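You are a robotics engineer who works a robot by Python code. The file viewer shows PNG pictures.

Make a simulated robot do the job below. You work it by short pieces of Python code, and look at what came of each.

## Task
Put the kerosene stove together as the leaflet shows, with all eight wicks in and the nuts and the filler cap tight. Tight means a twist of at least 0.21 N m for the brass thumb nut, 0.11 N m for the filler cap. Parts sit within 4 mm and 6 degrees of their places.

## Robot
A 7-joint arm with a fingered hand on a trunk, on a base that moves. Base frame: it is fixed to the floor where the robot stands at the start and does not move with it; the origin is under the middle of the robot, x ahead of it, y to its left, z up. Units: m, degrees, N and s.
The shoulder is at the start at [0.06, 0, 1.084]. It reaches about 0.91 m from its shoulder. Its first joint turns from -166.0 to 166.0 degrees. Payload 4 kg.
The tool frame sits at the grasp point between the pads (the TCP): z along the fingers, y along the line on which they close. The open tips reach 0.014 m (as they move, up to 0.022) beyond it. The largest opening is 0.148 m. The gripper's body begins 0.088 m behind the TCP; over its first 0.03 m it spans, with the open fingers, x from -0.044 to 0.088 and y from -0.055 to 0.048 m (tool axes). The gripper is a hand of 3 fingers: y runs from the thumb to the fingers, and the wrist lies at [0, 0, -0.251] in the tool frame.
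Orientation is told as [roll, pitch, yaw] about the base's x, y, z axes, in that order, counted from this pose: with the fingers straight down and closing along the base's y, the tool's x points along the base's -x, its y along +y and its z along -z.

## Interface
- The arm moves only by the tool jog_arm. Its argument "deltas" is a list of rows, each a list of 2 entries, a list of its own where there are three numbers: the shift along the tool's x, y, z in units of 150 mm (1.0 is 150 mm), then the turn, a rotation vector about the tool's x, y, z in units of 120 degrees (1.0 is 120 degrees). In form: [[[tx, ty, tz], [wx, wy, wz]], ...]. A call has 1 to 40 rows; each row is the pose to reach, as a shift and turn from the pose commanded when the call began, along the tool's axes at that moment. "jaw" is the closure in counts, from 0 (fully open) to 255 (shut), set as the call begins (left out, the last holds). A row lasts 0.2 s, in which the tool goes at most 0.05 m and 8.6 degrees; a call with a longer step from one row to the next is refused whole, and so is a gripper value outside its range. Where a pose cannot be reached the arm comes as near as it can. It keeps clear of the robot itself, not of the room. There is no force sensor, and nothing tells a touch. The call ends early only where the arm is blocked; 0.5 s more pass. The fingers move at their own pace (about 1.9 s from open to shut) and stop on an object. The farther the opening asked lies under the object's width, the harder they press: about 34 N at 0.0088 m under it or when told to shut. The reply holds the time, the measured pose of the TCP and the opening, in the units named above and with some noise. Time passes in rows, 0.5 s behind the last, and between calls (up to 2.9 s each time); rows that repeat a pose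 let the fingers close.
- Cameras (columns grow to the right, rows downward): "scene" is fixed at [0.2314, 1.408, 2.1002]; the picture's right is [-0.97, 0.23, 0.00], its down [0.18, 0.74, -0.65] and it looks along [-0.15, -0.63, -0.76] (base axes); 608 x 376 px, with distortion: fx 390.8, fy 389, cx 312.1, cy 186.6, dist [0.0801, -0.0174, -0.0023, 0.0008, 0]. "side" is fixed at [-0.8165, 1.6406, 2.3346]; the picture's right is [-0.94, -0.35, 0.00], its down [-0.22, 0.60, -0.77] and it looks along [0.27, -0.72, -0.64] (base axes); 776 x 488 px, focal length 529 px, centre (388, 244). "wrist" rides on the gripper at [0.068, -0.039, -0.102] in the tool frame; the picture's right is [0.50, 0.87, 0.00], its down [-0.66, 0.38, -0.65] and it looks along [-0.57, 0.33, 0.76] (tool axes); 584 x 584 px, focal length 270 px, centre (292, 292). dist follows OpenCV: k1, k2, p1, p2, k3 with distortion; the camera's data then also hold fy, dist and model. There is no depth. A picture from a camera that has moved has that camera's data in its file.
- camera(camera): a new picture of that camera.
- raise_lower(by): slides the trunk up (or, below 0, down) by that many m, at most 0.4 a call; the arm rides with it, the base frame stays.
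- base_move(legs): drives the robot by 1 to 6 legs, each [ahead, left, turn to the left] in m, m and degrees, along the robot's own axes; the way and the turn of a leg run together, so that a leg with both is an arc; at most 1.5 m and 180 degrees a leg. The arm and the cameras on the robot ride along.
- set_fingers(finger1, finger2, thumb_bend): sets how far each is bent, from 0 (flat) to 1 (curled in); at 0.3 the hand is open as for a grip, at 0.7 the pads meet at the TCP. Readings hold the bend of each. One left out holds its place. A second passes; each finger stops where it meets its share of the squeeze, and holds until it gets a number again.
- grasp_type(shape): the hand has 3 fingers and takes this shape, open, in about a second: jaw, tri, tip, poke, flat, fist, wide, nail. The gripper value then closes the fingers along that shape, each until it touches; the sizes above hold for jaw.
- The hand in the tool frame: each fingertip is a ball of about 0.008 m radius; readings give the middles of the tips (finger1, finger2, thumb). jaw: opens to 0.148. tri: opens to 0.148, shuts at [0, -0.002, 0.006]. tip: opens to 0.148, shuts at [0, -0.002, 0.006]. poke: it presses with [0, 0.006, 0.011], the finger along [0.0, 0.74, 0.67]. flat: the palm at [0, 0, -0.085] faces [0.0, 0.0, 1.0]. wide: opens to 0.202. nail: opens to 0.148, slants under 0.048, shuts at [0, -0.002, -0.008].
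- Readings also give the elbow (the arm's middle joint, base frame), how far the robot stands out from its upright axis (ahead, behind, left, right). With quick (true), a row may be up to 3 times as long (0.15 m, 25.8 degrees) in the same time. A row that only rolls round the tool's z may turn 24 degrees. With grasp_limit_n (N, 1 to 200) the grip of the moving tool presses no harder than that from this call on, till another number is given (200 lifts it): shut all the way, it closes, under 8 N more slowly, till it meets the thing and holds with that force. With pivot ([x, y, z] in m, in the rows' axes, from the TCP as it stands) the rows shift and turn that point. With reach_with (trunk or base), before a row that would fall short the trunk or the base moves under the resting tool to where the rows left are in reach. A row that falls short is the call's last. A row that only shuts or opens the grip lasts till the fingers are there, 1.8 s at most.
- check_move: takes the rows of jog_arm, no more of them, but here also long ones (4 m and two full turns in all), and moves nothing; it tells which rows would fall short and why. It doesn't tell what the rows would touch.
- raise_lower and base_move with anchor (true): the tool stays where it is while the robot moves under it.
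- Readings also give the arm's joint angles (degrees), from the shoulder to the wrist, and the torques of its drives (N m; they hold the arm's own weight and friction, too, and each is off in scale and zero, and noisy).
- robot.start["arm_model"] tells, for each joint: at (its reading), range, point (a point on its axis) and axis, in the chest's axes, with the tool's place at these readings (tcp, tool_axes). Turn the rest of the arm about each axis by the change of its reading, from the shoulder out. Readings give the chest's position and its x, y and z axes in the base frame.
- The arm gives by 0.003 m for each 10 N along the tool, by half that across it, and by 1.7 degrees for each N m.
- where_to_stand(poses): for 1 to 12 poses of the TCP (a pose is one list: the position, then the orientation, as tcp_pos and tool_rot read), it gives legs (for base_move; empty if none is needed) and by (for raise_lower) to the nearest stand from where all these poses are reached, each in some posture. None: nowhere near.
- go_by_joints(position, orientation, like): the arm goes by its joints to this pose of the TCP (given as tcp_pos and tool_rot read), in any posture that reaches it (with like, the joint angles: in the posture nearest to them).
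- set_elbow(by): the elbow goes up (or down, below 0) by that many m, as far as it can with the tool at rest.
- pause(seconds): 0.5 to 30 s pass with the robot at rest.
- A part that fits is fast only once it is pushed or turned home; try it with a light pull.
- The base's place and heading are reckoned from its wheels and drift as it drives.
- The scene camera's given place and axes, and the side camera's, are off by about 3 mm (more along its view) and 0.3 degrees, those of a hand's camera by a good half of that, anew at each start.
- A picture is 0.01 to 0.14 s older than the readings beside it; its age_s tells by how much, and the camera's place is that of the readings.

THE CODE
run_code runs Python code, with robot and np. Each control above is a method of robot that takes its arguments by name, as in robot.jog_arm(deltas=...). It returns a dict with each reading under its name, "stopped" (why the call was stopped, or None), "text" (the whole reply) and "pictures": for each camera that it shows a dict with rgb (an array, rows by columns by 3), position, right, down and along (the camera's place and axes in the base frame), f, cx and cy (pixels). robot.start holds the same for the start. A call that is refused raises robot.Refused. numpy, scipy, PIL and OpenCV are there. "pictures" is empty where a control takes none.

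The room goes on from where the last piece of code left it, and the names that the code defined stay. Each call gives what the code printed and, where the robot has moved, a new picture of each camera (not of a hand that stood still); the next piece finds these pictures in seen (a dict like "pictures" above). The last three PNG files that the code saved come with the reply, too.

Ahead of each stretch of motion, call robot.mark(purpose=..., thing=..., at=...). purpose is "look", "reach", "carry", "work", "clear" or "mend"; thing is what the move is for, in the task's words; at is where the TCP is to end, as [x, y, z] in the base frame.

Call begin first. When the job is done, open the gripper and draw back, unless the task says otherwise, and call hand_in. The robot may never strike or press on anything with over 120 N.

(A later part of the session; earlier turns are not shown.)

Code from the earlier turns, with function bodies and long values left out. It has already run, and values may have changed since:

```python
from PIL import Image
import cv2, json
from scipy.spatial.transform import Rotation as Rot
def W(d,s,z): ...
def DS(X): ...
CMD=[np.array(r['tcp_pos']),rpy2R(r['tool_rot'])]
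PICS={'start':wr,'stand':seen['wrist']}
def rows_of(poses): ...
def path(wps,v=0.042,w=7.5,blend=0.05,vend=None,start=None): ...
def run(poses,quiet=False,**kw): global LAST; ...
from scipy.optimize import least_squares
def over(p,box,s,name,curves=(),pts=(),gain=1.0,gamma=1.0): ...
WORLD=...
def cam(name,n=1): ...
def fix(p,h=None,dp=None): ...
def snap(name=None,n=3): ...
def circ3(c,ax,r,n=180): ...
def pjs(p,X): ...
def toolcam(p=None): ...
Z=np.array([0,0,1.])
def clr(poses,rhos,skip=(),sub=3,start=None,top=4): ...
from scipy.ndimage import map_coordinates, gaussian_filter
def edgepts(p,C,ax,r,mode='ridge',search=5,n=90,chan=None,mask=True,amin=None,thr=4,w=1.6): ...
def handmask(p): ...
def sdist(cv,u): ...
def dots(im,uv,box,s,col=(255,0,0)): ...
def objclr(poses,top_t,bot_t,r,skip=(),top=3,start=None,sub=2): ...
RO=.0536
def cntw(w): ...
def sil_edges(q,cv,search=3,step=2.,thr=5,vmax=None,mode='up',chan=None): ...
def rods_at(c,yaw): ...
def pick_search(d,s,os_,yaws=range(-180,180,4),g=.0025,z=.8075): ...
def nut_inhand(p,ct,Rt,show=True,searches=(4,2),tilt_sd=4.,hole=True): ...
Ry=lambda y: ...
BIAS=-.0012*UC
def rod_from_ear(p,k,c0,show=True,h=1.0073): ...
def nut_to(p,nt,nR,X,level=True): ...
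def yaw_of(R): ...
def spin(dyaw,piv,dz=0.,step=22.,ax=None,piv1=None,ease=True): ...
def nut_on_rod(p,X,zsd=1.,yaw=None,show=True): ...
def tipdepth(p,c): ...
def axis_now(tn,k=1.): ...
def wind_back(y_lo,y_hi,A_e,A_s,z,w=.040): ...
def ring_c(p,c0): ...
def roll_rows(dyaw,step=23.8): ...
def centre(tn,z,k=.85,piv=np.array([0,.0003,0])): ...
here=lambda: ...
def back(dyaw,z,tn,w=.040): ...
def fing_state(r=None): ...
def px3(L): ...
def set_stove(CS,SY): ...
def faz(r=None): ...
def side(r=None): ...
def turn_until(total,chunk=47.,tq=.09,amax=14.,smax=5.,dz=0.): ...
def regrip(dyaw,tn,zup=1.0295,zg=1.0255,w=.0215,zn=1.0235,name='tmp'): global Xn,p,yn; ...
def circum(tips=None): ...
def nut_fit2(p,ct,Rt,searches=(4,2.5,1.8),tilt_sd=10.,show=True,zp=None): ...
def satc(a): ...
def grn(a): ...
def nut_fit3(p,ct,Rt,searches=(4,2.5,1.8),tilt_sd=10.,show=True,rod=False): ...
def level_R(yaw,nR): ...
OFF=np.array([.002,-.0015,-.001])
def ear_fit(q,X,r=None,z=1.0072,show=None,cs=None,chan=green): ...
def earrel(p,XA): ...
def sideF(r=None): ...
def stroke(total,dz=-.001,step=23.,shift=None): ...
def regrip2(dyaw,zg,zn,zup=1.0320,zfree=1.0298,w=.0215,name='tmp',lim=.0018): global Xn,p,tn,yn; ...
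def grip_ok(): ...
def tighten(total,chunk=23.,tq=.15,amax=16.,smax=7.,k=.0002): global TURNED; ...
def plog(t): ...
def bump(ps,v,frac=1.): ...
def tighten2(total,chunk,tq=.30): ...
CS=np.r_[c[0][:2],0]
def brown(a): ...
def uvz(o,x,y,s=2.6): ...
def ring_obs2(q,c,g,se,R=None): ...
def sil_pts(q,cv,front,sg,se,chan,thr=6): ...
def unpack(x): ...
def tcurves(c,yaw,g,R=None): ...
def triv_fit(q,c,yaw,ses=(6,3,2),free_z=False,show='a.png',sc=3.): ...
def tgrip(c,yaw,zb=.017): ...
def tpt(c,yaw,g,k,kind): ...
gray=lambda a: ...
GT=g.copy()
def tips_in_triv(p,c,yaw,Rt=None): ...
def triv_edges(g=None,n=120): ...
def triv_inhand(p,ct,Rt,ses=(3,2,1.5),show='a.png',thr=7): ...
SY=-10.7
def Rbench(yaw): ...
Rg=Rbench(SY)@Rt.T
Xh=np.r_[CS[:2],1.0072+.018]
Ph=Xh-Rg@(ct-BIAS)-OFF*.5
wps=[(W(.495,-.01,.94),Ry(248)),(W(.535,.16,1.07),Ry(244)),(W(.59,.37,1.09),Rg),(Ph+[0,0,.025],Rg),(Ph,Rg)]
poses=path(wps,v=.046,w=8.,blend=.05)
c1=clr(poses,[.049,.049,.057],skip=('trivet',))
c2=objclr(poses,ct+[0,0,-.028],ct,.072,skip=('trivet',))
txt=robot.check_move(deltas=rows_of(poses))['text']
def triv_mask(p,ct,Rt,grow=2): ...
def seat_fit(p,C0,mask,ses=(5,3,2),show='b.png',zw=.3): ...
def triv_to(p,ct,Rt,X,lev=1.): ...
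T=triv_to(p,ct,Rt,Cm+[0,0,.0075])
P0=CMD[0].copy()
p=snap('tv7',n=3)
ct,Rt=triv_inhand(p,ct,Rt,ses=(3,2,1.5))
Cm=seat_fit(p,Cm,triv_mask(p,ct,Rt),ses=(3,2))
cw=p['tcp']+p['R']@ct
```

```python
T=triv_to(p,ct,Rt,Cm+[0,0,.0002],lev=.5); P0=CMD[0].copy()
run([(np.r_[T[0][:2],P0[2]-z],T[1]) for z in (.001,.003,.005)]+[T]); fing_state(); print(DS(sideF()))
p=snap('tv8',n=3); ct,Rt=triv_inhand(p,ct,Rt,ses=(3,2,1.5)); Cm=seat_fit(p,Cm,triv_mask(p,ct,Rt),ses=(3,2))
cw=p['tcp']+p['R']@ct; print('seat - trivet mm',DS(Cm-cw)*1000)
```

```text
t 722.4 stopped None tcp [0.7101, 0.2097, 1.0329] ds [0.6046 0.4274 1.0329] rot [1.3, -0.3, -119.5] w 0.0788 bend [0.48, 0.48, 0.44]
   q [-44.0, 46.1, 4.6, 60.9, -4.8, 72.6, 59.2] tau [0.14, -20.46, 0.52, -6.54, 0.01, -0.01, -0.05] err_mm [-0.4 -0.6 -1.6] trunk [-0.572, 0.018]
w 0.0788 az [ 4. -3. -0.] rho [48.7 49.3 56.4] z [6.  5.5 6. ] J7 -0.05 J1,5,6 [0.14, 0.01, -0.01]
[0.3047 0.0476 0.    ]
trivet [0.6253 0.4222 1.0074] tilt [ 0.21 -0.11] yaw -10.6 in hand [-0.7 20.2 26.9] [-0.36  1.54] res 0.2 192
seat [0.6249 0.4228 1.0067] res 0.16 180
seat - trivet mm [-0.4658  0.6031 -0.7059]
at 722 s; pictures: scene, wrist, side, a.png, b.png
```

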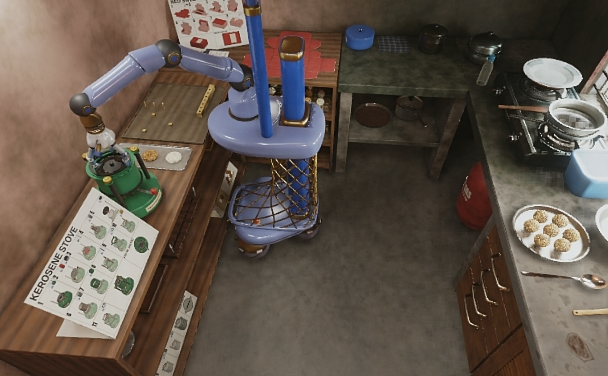

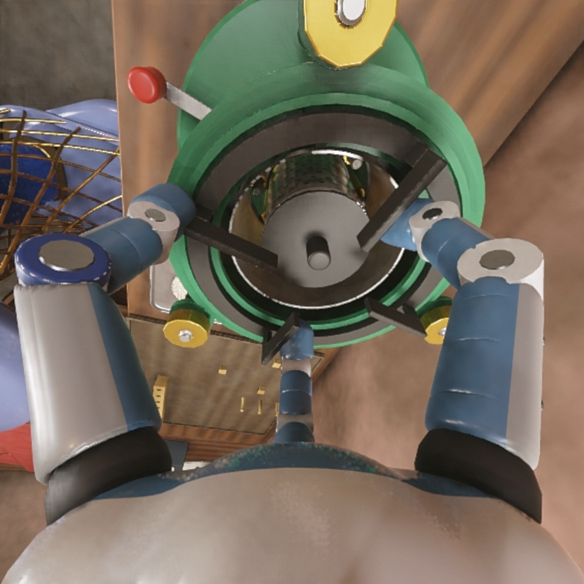

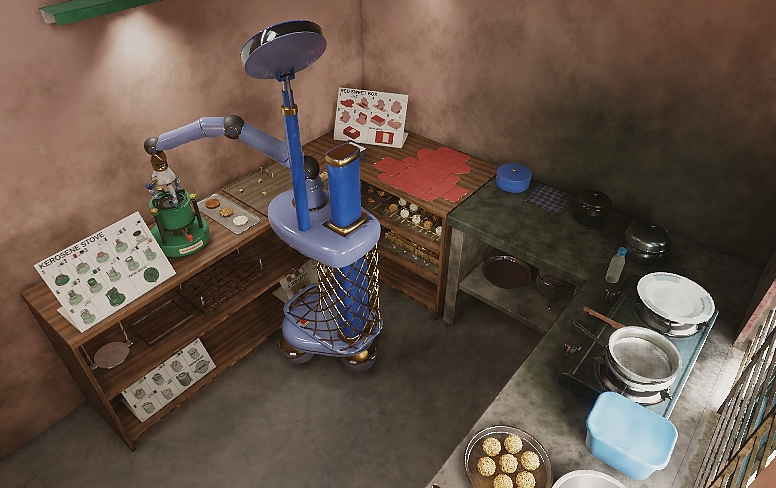

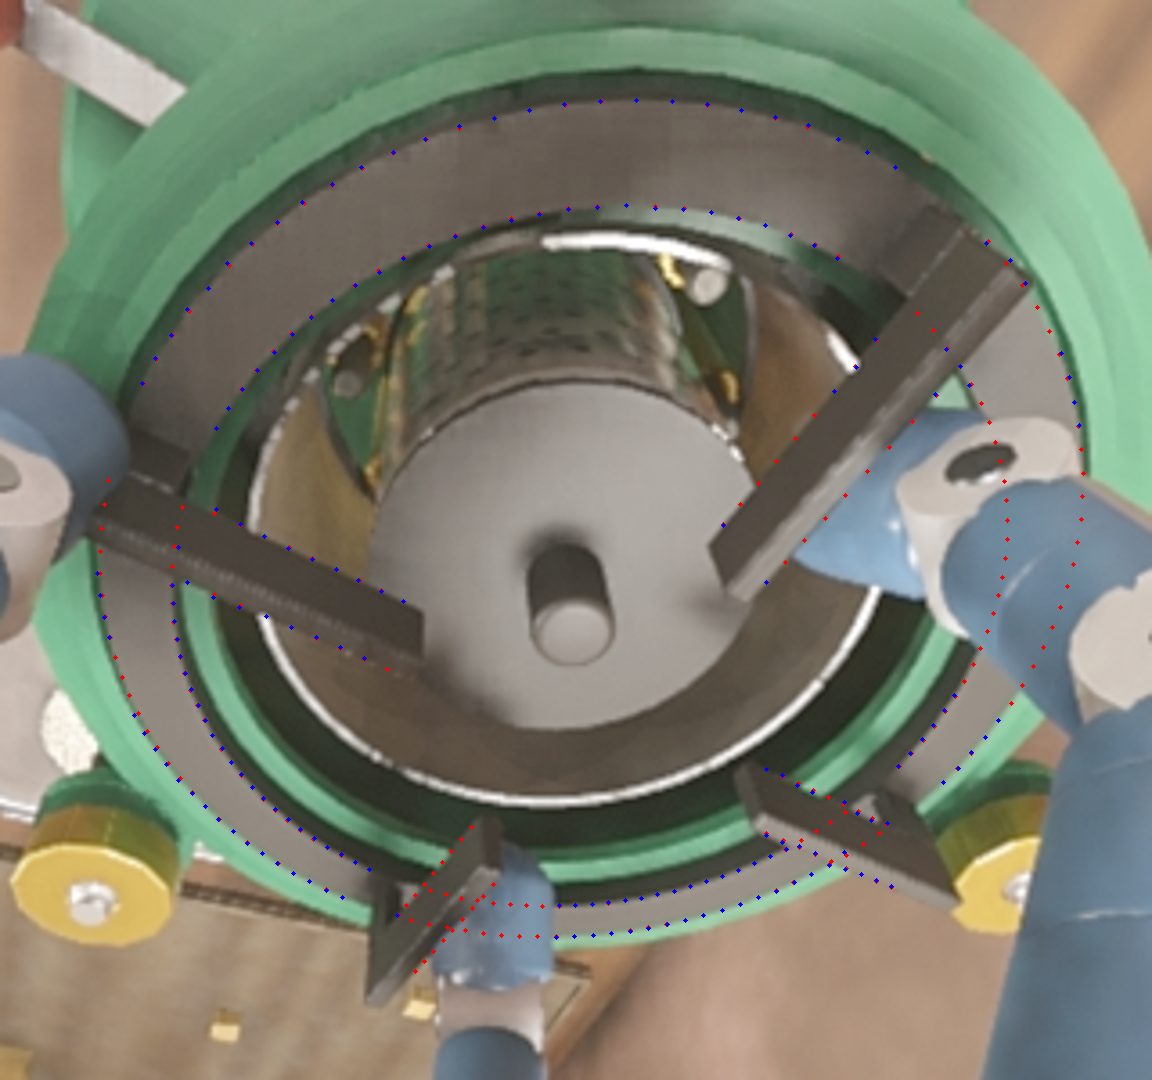

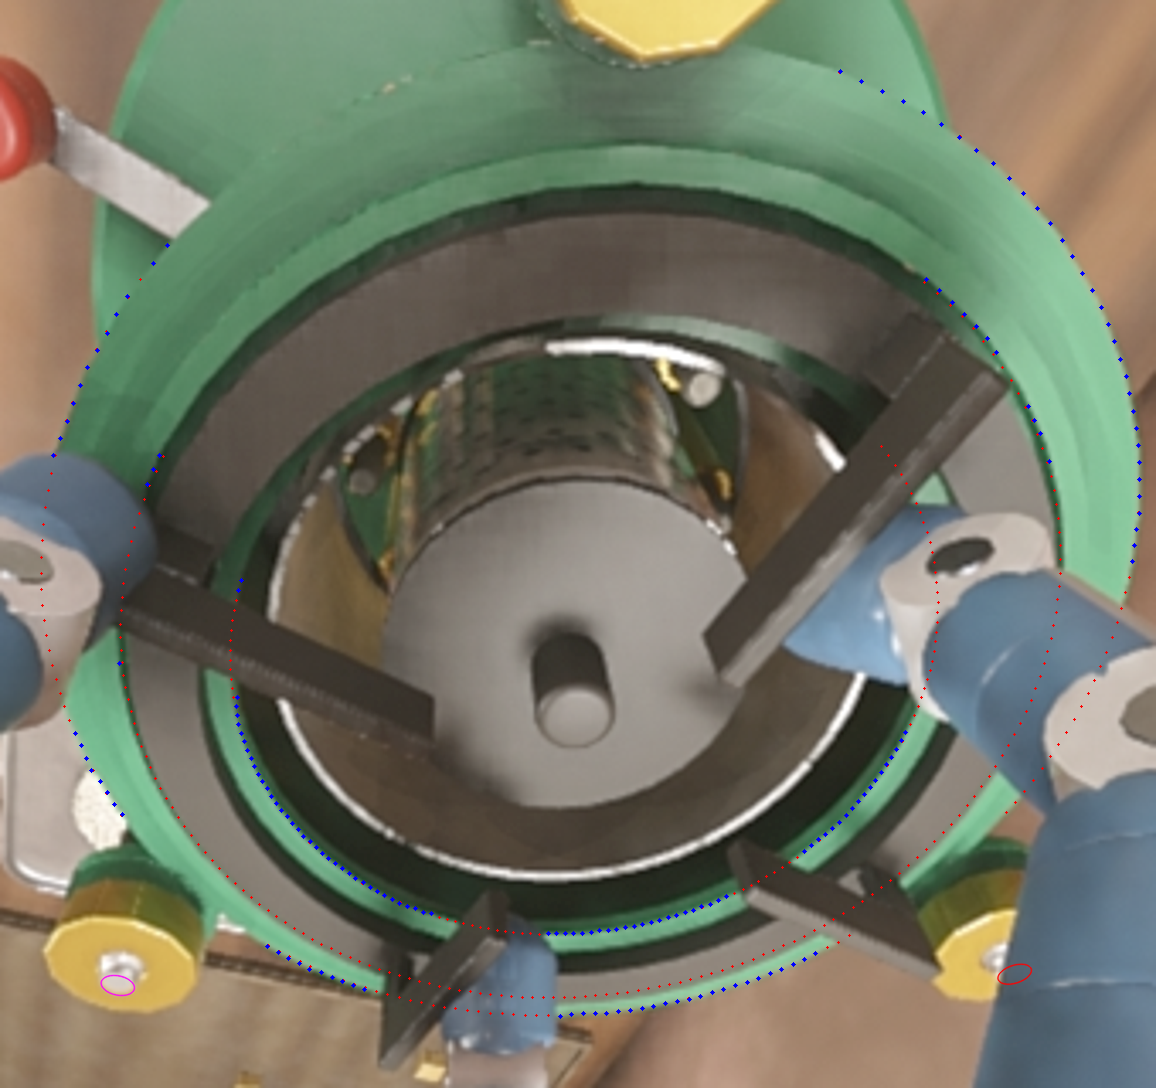

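```python
P0=CMD[0].copy(); R0=CMD[1].copy()
robot.mark(purpose='clear',thing='trivet',at=[float(x) for x in P0+[0,0,.07]])
rows=[(P0+[0,0,z],R0) for z in (-.0006,-.0006,.002,.016,.042,.07)]
run(rows,jaw=cntw(.122),grasp_limit_n=200); fing_state()
p=snap('tv9',n=5)
ct,Rt=triv_inhand(p,p['R'].T@(Cm-p['tcp']),p['R'].T@Rbench(SY),ses=(4,3,2,1.5)); Cm=seat_fit(p,Cm,triv_mask(p,ct,Rt),ses=(3,2))
cw=p['tcp']+p['R']@ct; print('seat - trivet mm',DS(Cm-cw)*1000)
```

```text
t 725.4 stopped None tcp [0.7104, 0.2085, 1.1041] ds [0.6053 0.4263 1.1041] rot [1.4, -0.2, -119.5] w 0.1237 bend [0.37, 0.37, 0.37]
   q [-44.2, 44.3, 4.6, 52.0, -4.5, 83.3, 58.7] tau [-0.29, -18.57, 0.52, -6.69, 0.0, 0.02, 0.01] err_mm [-0.1 -1.8 -0.4] trunk [-0.572, 0.018]
w 0.1237 az [-1.  0. -0.] rho [69.1 69.8 69.3] z [6.7 6.  6.1] J7 0.01 J1,5,6 [-0.29, 0.0, 0.02]
trivet [0.6249 0.4216 1.0079] tilt [ 0.15 -0.15] yaw -10.7 in hand [ 0.5 18.5 96.5] [-0.36  1.57] res 0.27 266
seat [0.6246 0.4223 1.0071] res 0.2 244
seat - trivet mm [-0.3167  0.7463 -0.8141]
at 725 s; pictures: scene, wrist, side, a.png, b.png
```

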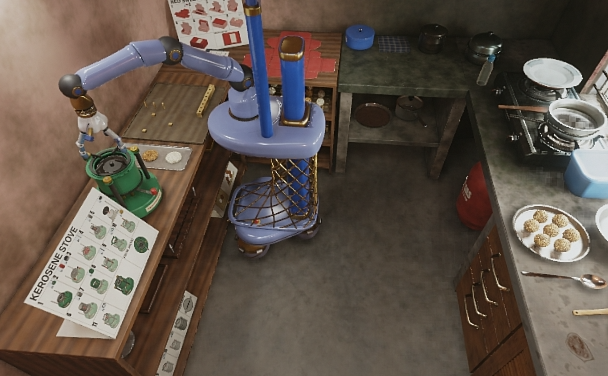

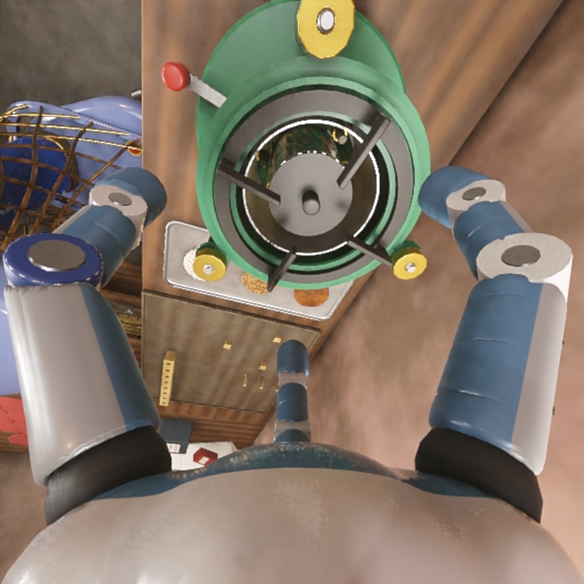

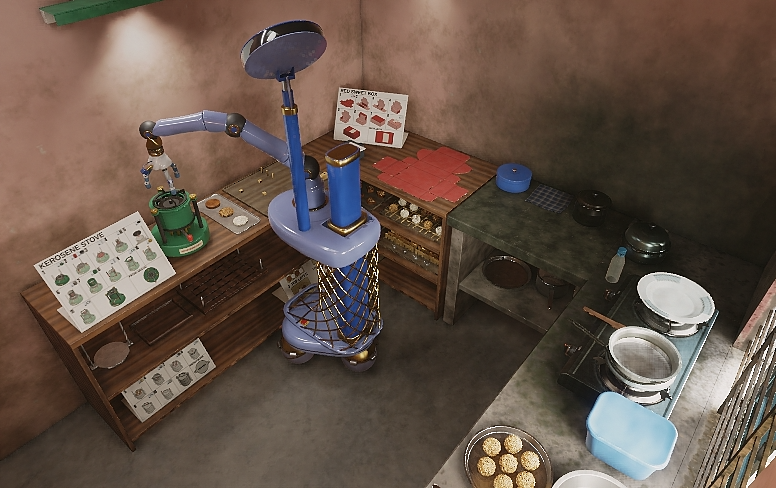

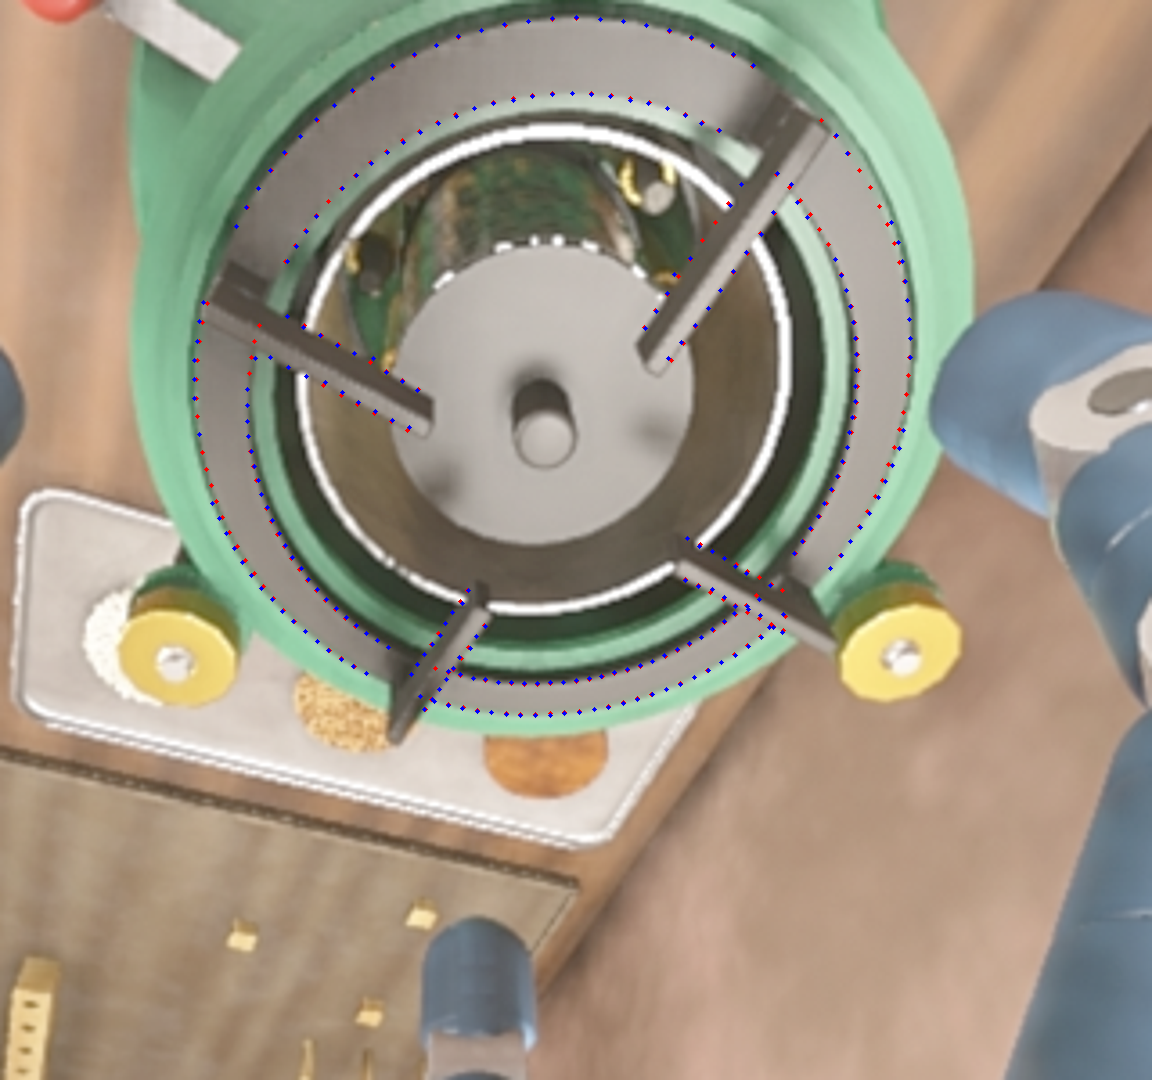

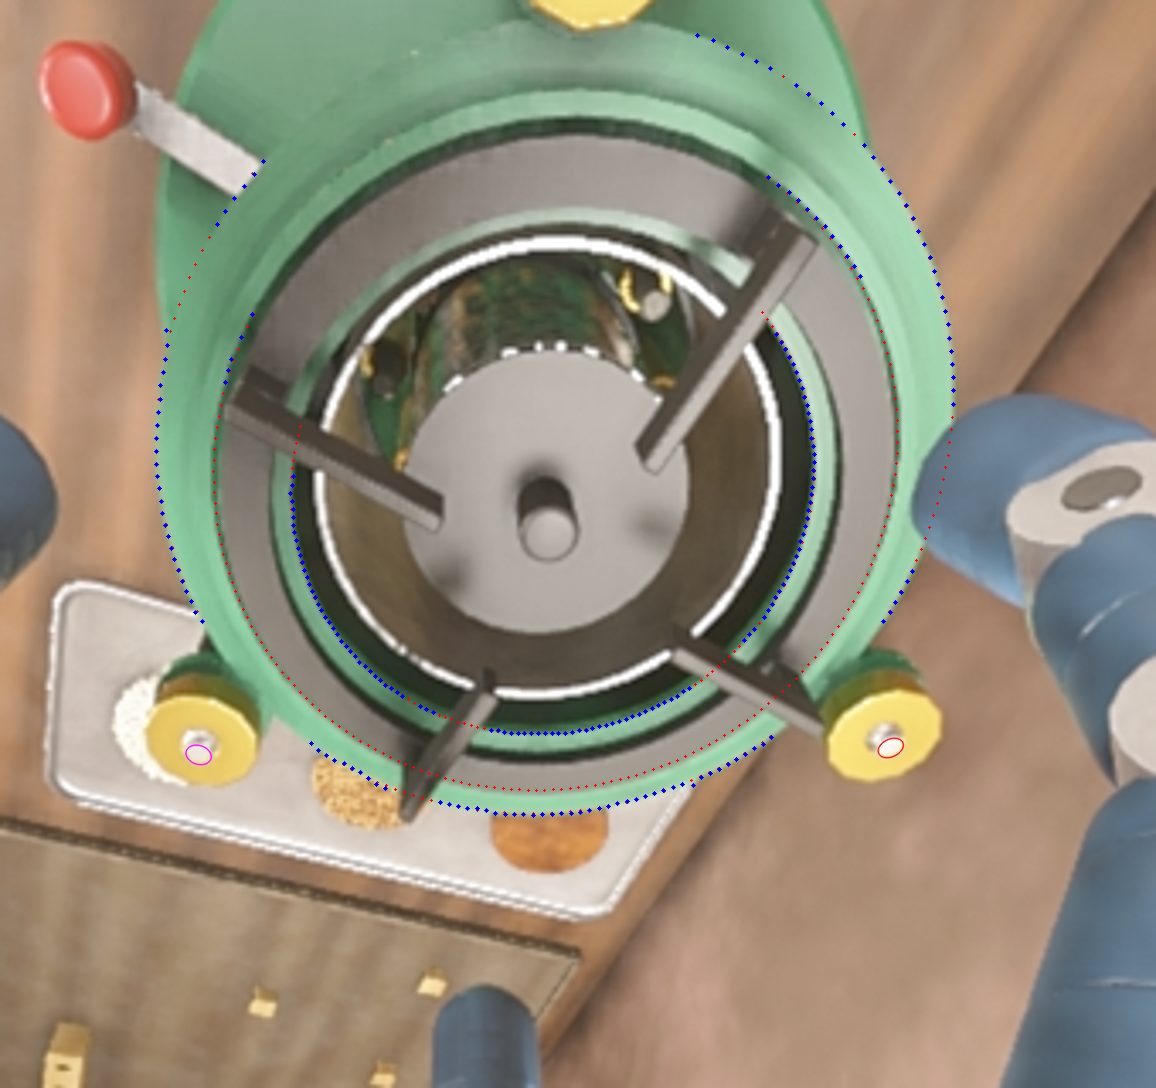

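```python
print({k:(DS(v[0])[:2].round(4),v[1:]) for k,v in WORLD.items() if k in('inner','spreader','sknob','outer','shield')},RO)
mk=triv_mask(p,ct,Rt)|handmask(p); q=dict(p); q['hm']=mk
def circfit(q,C,r,mode,se=(4,2),w=None):
    x=C[:2]*1000
    for s_ in se:
        Cc=np.r_[x/1000,C[2]]
        o=edgepts(q,Cc,Z,r,search=s_,thr=8,n=160,w=w) if w else sil_edges(q,pjs(q,circ3(Cc,Z,r,120)),search=s_,step=1.5,thr=8,mode=mode)
        o=o[~mk[o[:,1].astype(int),o[:,0].astype(int)]]
        sol=least_squares(lambda y:sdist(pjs(q,circ3(np.r_[y/1000,C[2]],Z,r,120)),o),x,loss='cauchy',f_scale=.4); x=sol.x
    return np.r_[x/1000,C[2]],np.median(np.abs(sol.fun)),len(o)
dz=Cm[2]-1.0072
Co,res,n=circfit(q,np.r_[Cm[:2],.9931+dz],RO,None,w=1.3); print('outer sleeve off mm',(DS(Co-Cm)[:2]*1000).round(1),round(res,2),n)
rs,zs=WORLD['spreader'][1],WORLD['spreader'][3]
Cs_,res,n=circfit(q,np.r_[Cm[:2],zs+dz],rs,'down'); print('spreader off mm',(DS(Cs_-Cm)[:2]*1000).round(1),round(res,2),n)
over(p,(225,105,400,275),6,'b.png',curves=[circ3(Co,Z,RO,100),circ3(Cs_,Z,rs,100)],gamma=.8)
s1,_=cam('scene',4); s0=robot.start['pictures']['scene']['rgb']; d1,_=cam('side',4); d0=robot.start['pictures']['side']['rgb']
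A=np.hstack([cv2.resize(i[20:340,0:260],None,fx=2.4,fy=2.4,interpolation=cv2.INTER_CUBIC) for i in (s0,s1['rgb'])]); B=np.hstack([cv2.resize(i[130:340,20:280],None,fx=2.4,fy=2.4,interpolation=cv2.INTER_CUBIC) for i in (d0,d1['rgb'])])
Image.fromarray(np.vstack([A,B])).save('a.png')
```

```text
{'inner': (array([0.6245, 0.4238]), (0.034, 0.904, 0.9875)), 'spreader': (array([0.6245, 0.4238]), (0.034, 0.98, 0.99)), 'sknob': (array([0.6245, 0.4238]), (0.007, 0.98, 1.006)), 'outer': (array([0.6245, 0.4238]), (0.0545, 0.904, 0.9937)), 'shield': (array([0.6245, 0.4238]), (0.0768, 0.904, 0.999))} 0.0536
outer sleeve off mm [ 0.5 -1.2] 0.28 132
spreader off mm [ 0.8 -2.7] 0.36 128
at 725 s; pictures: b.png, a.png
```

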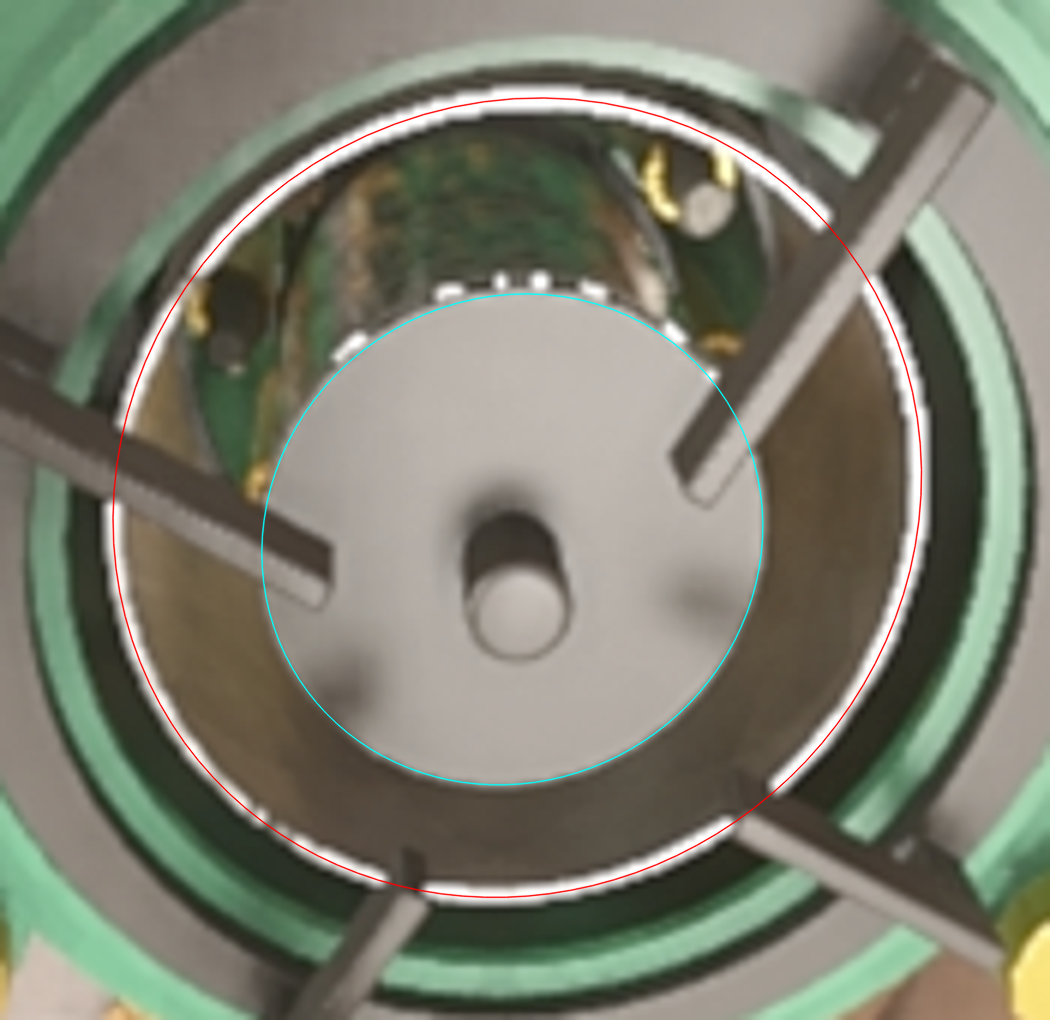

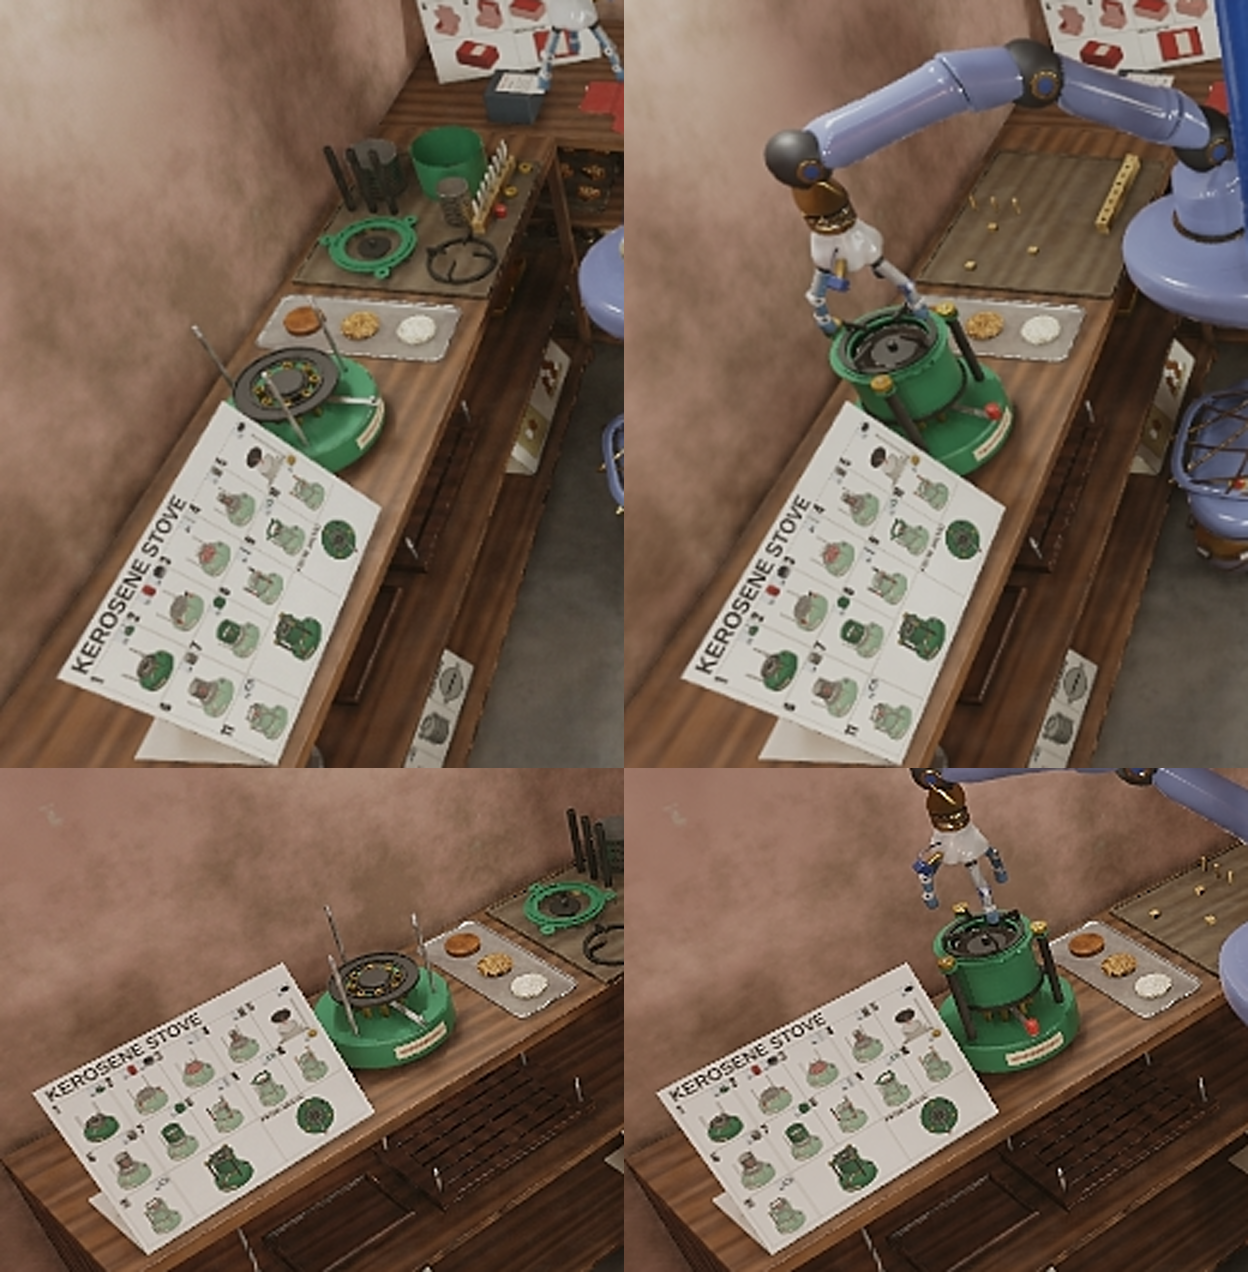

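```python
views=['tv9','tv8','n3e','n3f','n3x','n2G','n2B','n2a','n2l','n2yc','n3l','n3v','n2A','n3w']
rows_=[]; ims=[]
for k in views:
    q=dict(fix(PICS[k])); C0=np.r_[CS[:2],1.0072]+q['R']@BIAS
    if (C0-q['position'])@q['along']<.02: continue
    if k=='tv9': m=triv_mask(q,ct,Rt)
    elif k=='tv8': m=triv_mask(q,q['R'].T@(Cm-q['tcp']),q['R'].T@Rbench(SY))
    else: m=np.zeros((584,584),bool)
    try:
        print(k,end=' '); C=seat_fit(q,C0,m,ses=(7,4,2),show=None,zw=1.)
    except Exception as e: print('fail',e); continue
    mk=m|handmask(q); q['hm']=mk; x=np.r_[C[:2]*1000,33.5]; z=.9895+C[2]-1.0072
    for se in (9,4,2):
        o=sil_edges(q,pjs(q,circ3(np.r_[x[:2]/1000,z],Z,x[2]/1000,120)),search=se,step=1.5,thr=8,mode='down')
        if len(o)<15: break
        sol=least_squares(lambda y:np.r_[sdist(pjs(q,circ3(np.r_[y[:2]/1000,z],Z,y[2]/1000,120)),o),(y[2]-33.8)*.5],x,loss='cauchy',f_scale=.4); x=sol.x
    if len(o)<40: print('  few'); continue
    S=np.r_[x[:2]/1000,z]; v=(S-q['position']); v=DS(v)[:2]/-v[2]; print('   spreader off',(DS(S-C)[:2]*1000).round(1),'r',x[2].round(1),'slope',v.round(2),len(o),np.median(np.abs(sol.fun)).round(2))
    if np.median(np.abs(sol.fun))<.45: rows_.append((DS(S-C)[:2]*1000,v))
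A=np.vstack([np.c_[np.eye(2),v[:,None]] for o,v in rows_]); b=np.concatenate([o for o,v in rows_]); sol=np.linalg.lstsq(A,b,rcond=None)[0]; print('offset mm',sol[:2].round(1),'top z',(989.5+sol[2]).round(1),'rms',np.std(A@sol-b).round(2))
```

```text
tv9 seat [0.6245 0.4223 1.0071] res 0.19 244
   spreader off [ 0.7 -2.8] r 34.4 slope [ 0.23 -0.37] 128 0.09
tv8 seat [0.6249 0.4228 1.0067] res 0.17 185
   spreader off [ 0.9 -3. ] r 34.5 slope [ 0.33 -0.55] 137 0.11
n3e seat [0.622  0.4235 1.0069] res 0.19 133
   spreader off [ 0.3 -0.7] r 34.4 slope [-0.03  0.56] 261 0.1
n3f seat [0.6223 0.4236 1.008 ] res 0.19 88
   spreader off [ 0.4 -0.6] r 34.4 slope [0.01 0.61] 276 0.1
n3x seat [0.6236 0.4229 1.0082] res 0.2 162
   spreader off [ 1.6 -2. ] r 34.2 slope [0.48 0.09] 240 0.1
n2G seat [0.6224 0.4217 1.0076] res 0.2 192
   spreader off [-1.3 -2.8] r 34.1 slope [-1.04 -0.38] 40 0.09
n2B seat [0.6228 0.4211 1.0079] res 0.27 214
   spreader off [-1.3 -2.6] r 34.2 slope [-1.03 -0.36] 45 0.1
n2l seat [0.6217 0.4234 1.0077] res 0.22 158
   spreader off [-2.1 -1.1] r 34.5 slope [-1.13  0.46] 136 0.1
n2yc seat [0.6219 0.4243 1.0071] res 0.19 163
   spreader off [-1.6 -0.6] r 34.8 slope [-1.    0.61] 57 0.1
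n3l seat [0.6243 0.4242 1.0071] res 0.22 138
   spreader off [ 2.5 -0.7] r 34.7 slope [1.02 0.55] 67 0.09
n3v seat [0.6245 0.4236 1.0076] res 0.15 133
   spreader off [ 2.1 -1.4] r 34.6 slope [0.94 0.19] 158 0.1
n2A seat [0.6244 0.4218 1.0077] res 0.26 120
   spreader off [-0.1 -2.4] r 34.4 slope [-0.43 -0.39] 276 0.11
n3w seat [0.6242 0.4232 1.0076] res 0.2 158
   spreader off [ 1.2 -2.1] r 34.5 slope [ 0.53 -0.03] 309 0.11
offset mm [ 0.4 -1.9] top z 991.4 rms 0.17
at 725 s; pictures: none, as the robot has not moved
```

```python
tgt=W(.53,.24,1.16); R0=CMD[1].copy(); Rg=Ry(yaw_of(R0))
robot.mark(purpose='clear',thing='kerosene stove',at=[float(x) for x in tgt])
poses=path([(W(.585,.38,1.135),Rg),(tgt,Rg)],v=.045,w=8,blend=.04)
txt=robot.check_move(deltas=rows_of(poses))['text']; print(txt); c1=clr(poses,.07,skip=('trivet',))
if 'every row' in txt and c1>.03: run(poses)
d1,_=cam('side',4); s1,_=cam('scene',4)
Image.fromarray(np.hstack([cv2.resize(d1['rgb'][170:275,130:235],None,fx=6,fy=6,interpolation=cv2.INTER_CUBIC),cv2.resize(s1['rgb'][125:230,70:175],None,fx=6,fy=6,interpolation=cv2.INTER_CUBIC)])).save('a.png')
```

```text
every row is in reach
fingertips at the last pose, as now bent (base frame): [[0.638, 0.091, 1.153], [0.579, -0.014, 1.153], [0.518, 0.09, 1.153]]
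clear [('ring', 0.0814), ('flange', 0.0847), ('nutC', 0.0851), ('nutB', 0.0867)]
t 727.3 stopped None tcp [0.5766, 0.0545, 1.1586] ds [0.5283 0.2374 1.1586] rot [0.0, 0.0, -119.3] w 0.1237 bend [0.37, 0.37, 0.37]
   q [-32.0, 8.8, 3.3, 97.1, -0.5, 74.0, 46.0] tau [-0.36, -10.26, 0.48, -6.68, -0.03, 0.02, 0.03] err_mm [-2.5 -1.9 -1.4] trunk [-0.572, 0.018]
at 727 s; pictures: scene, wrist, side, a.png
```

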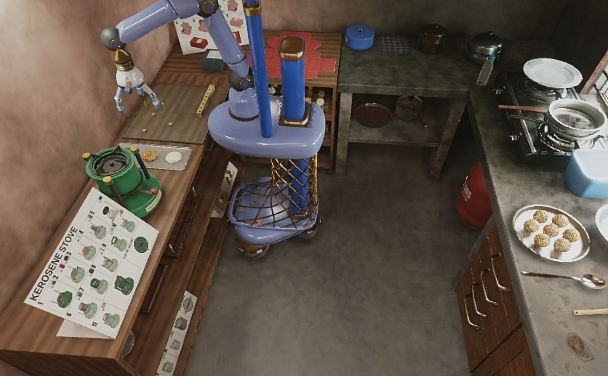

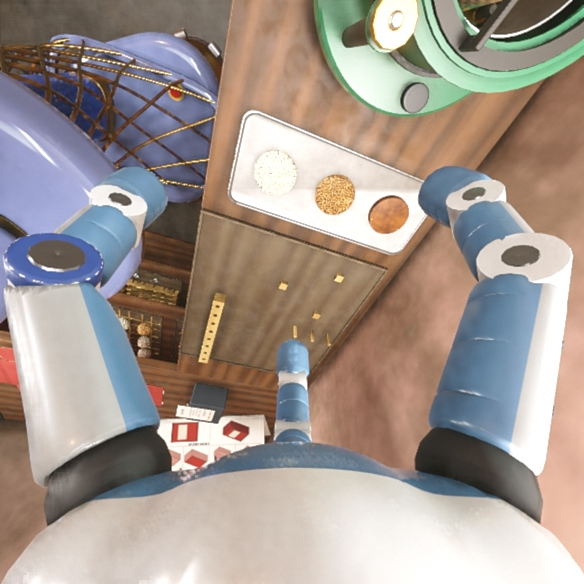

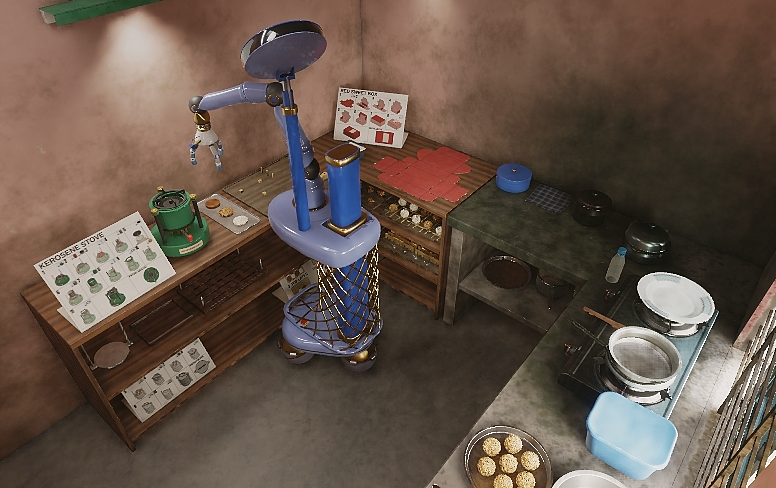

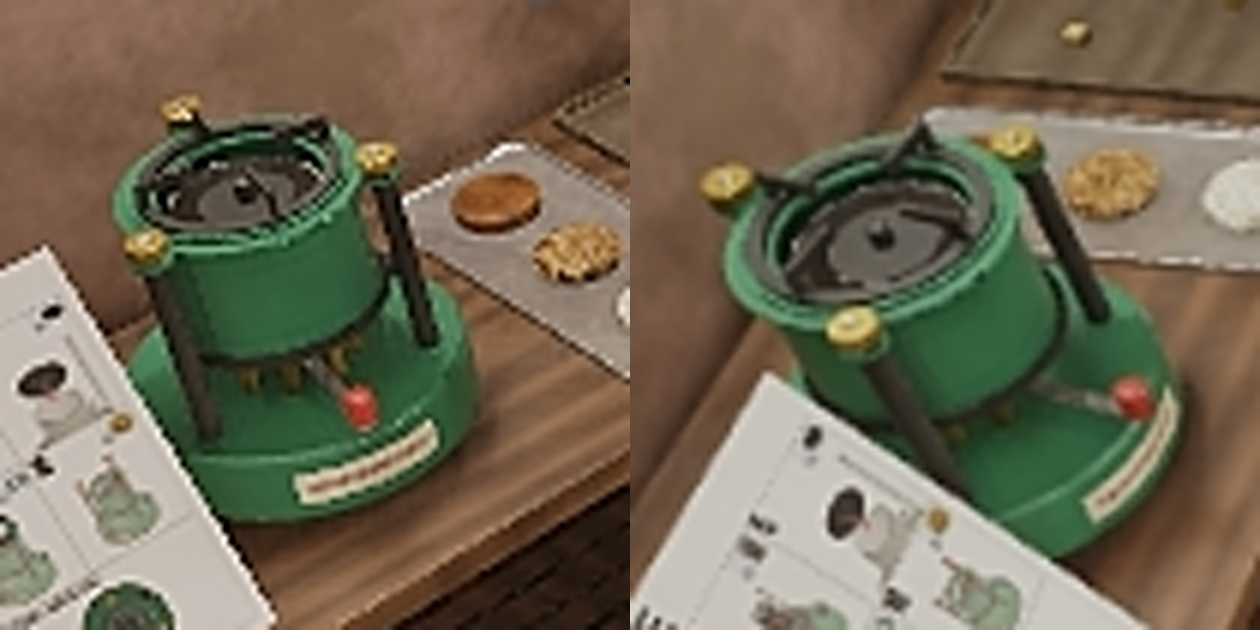

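Request:
hand_in()

```text
Handed in.
```

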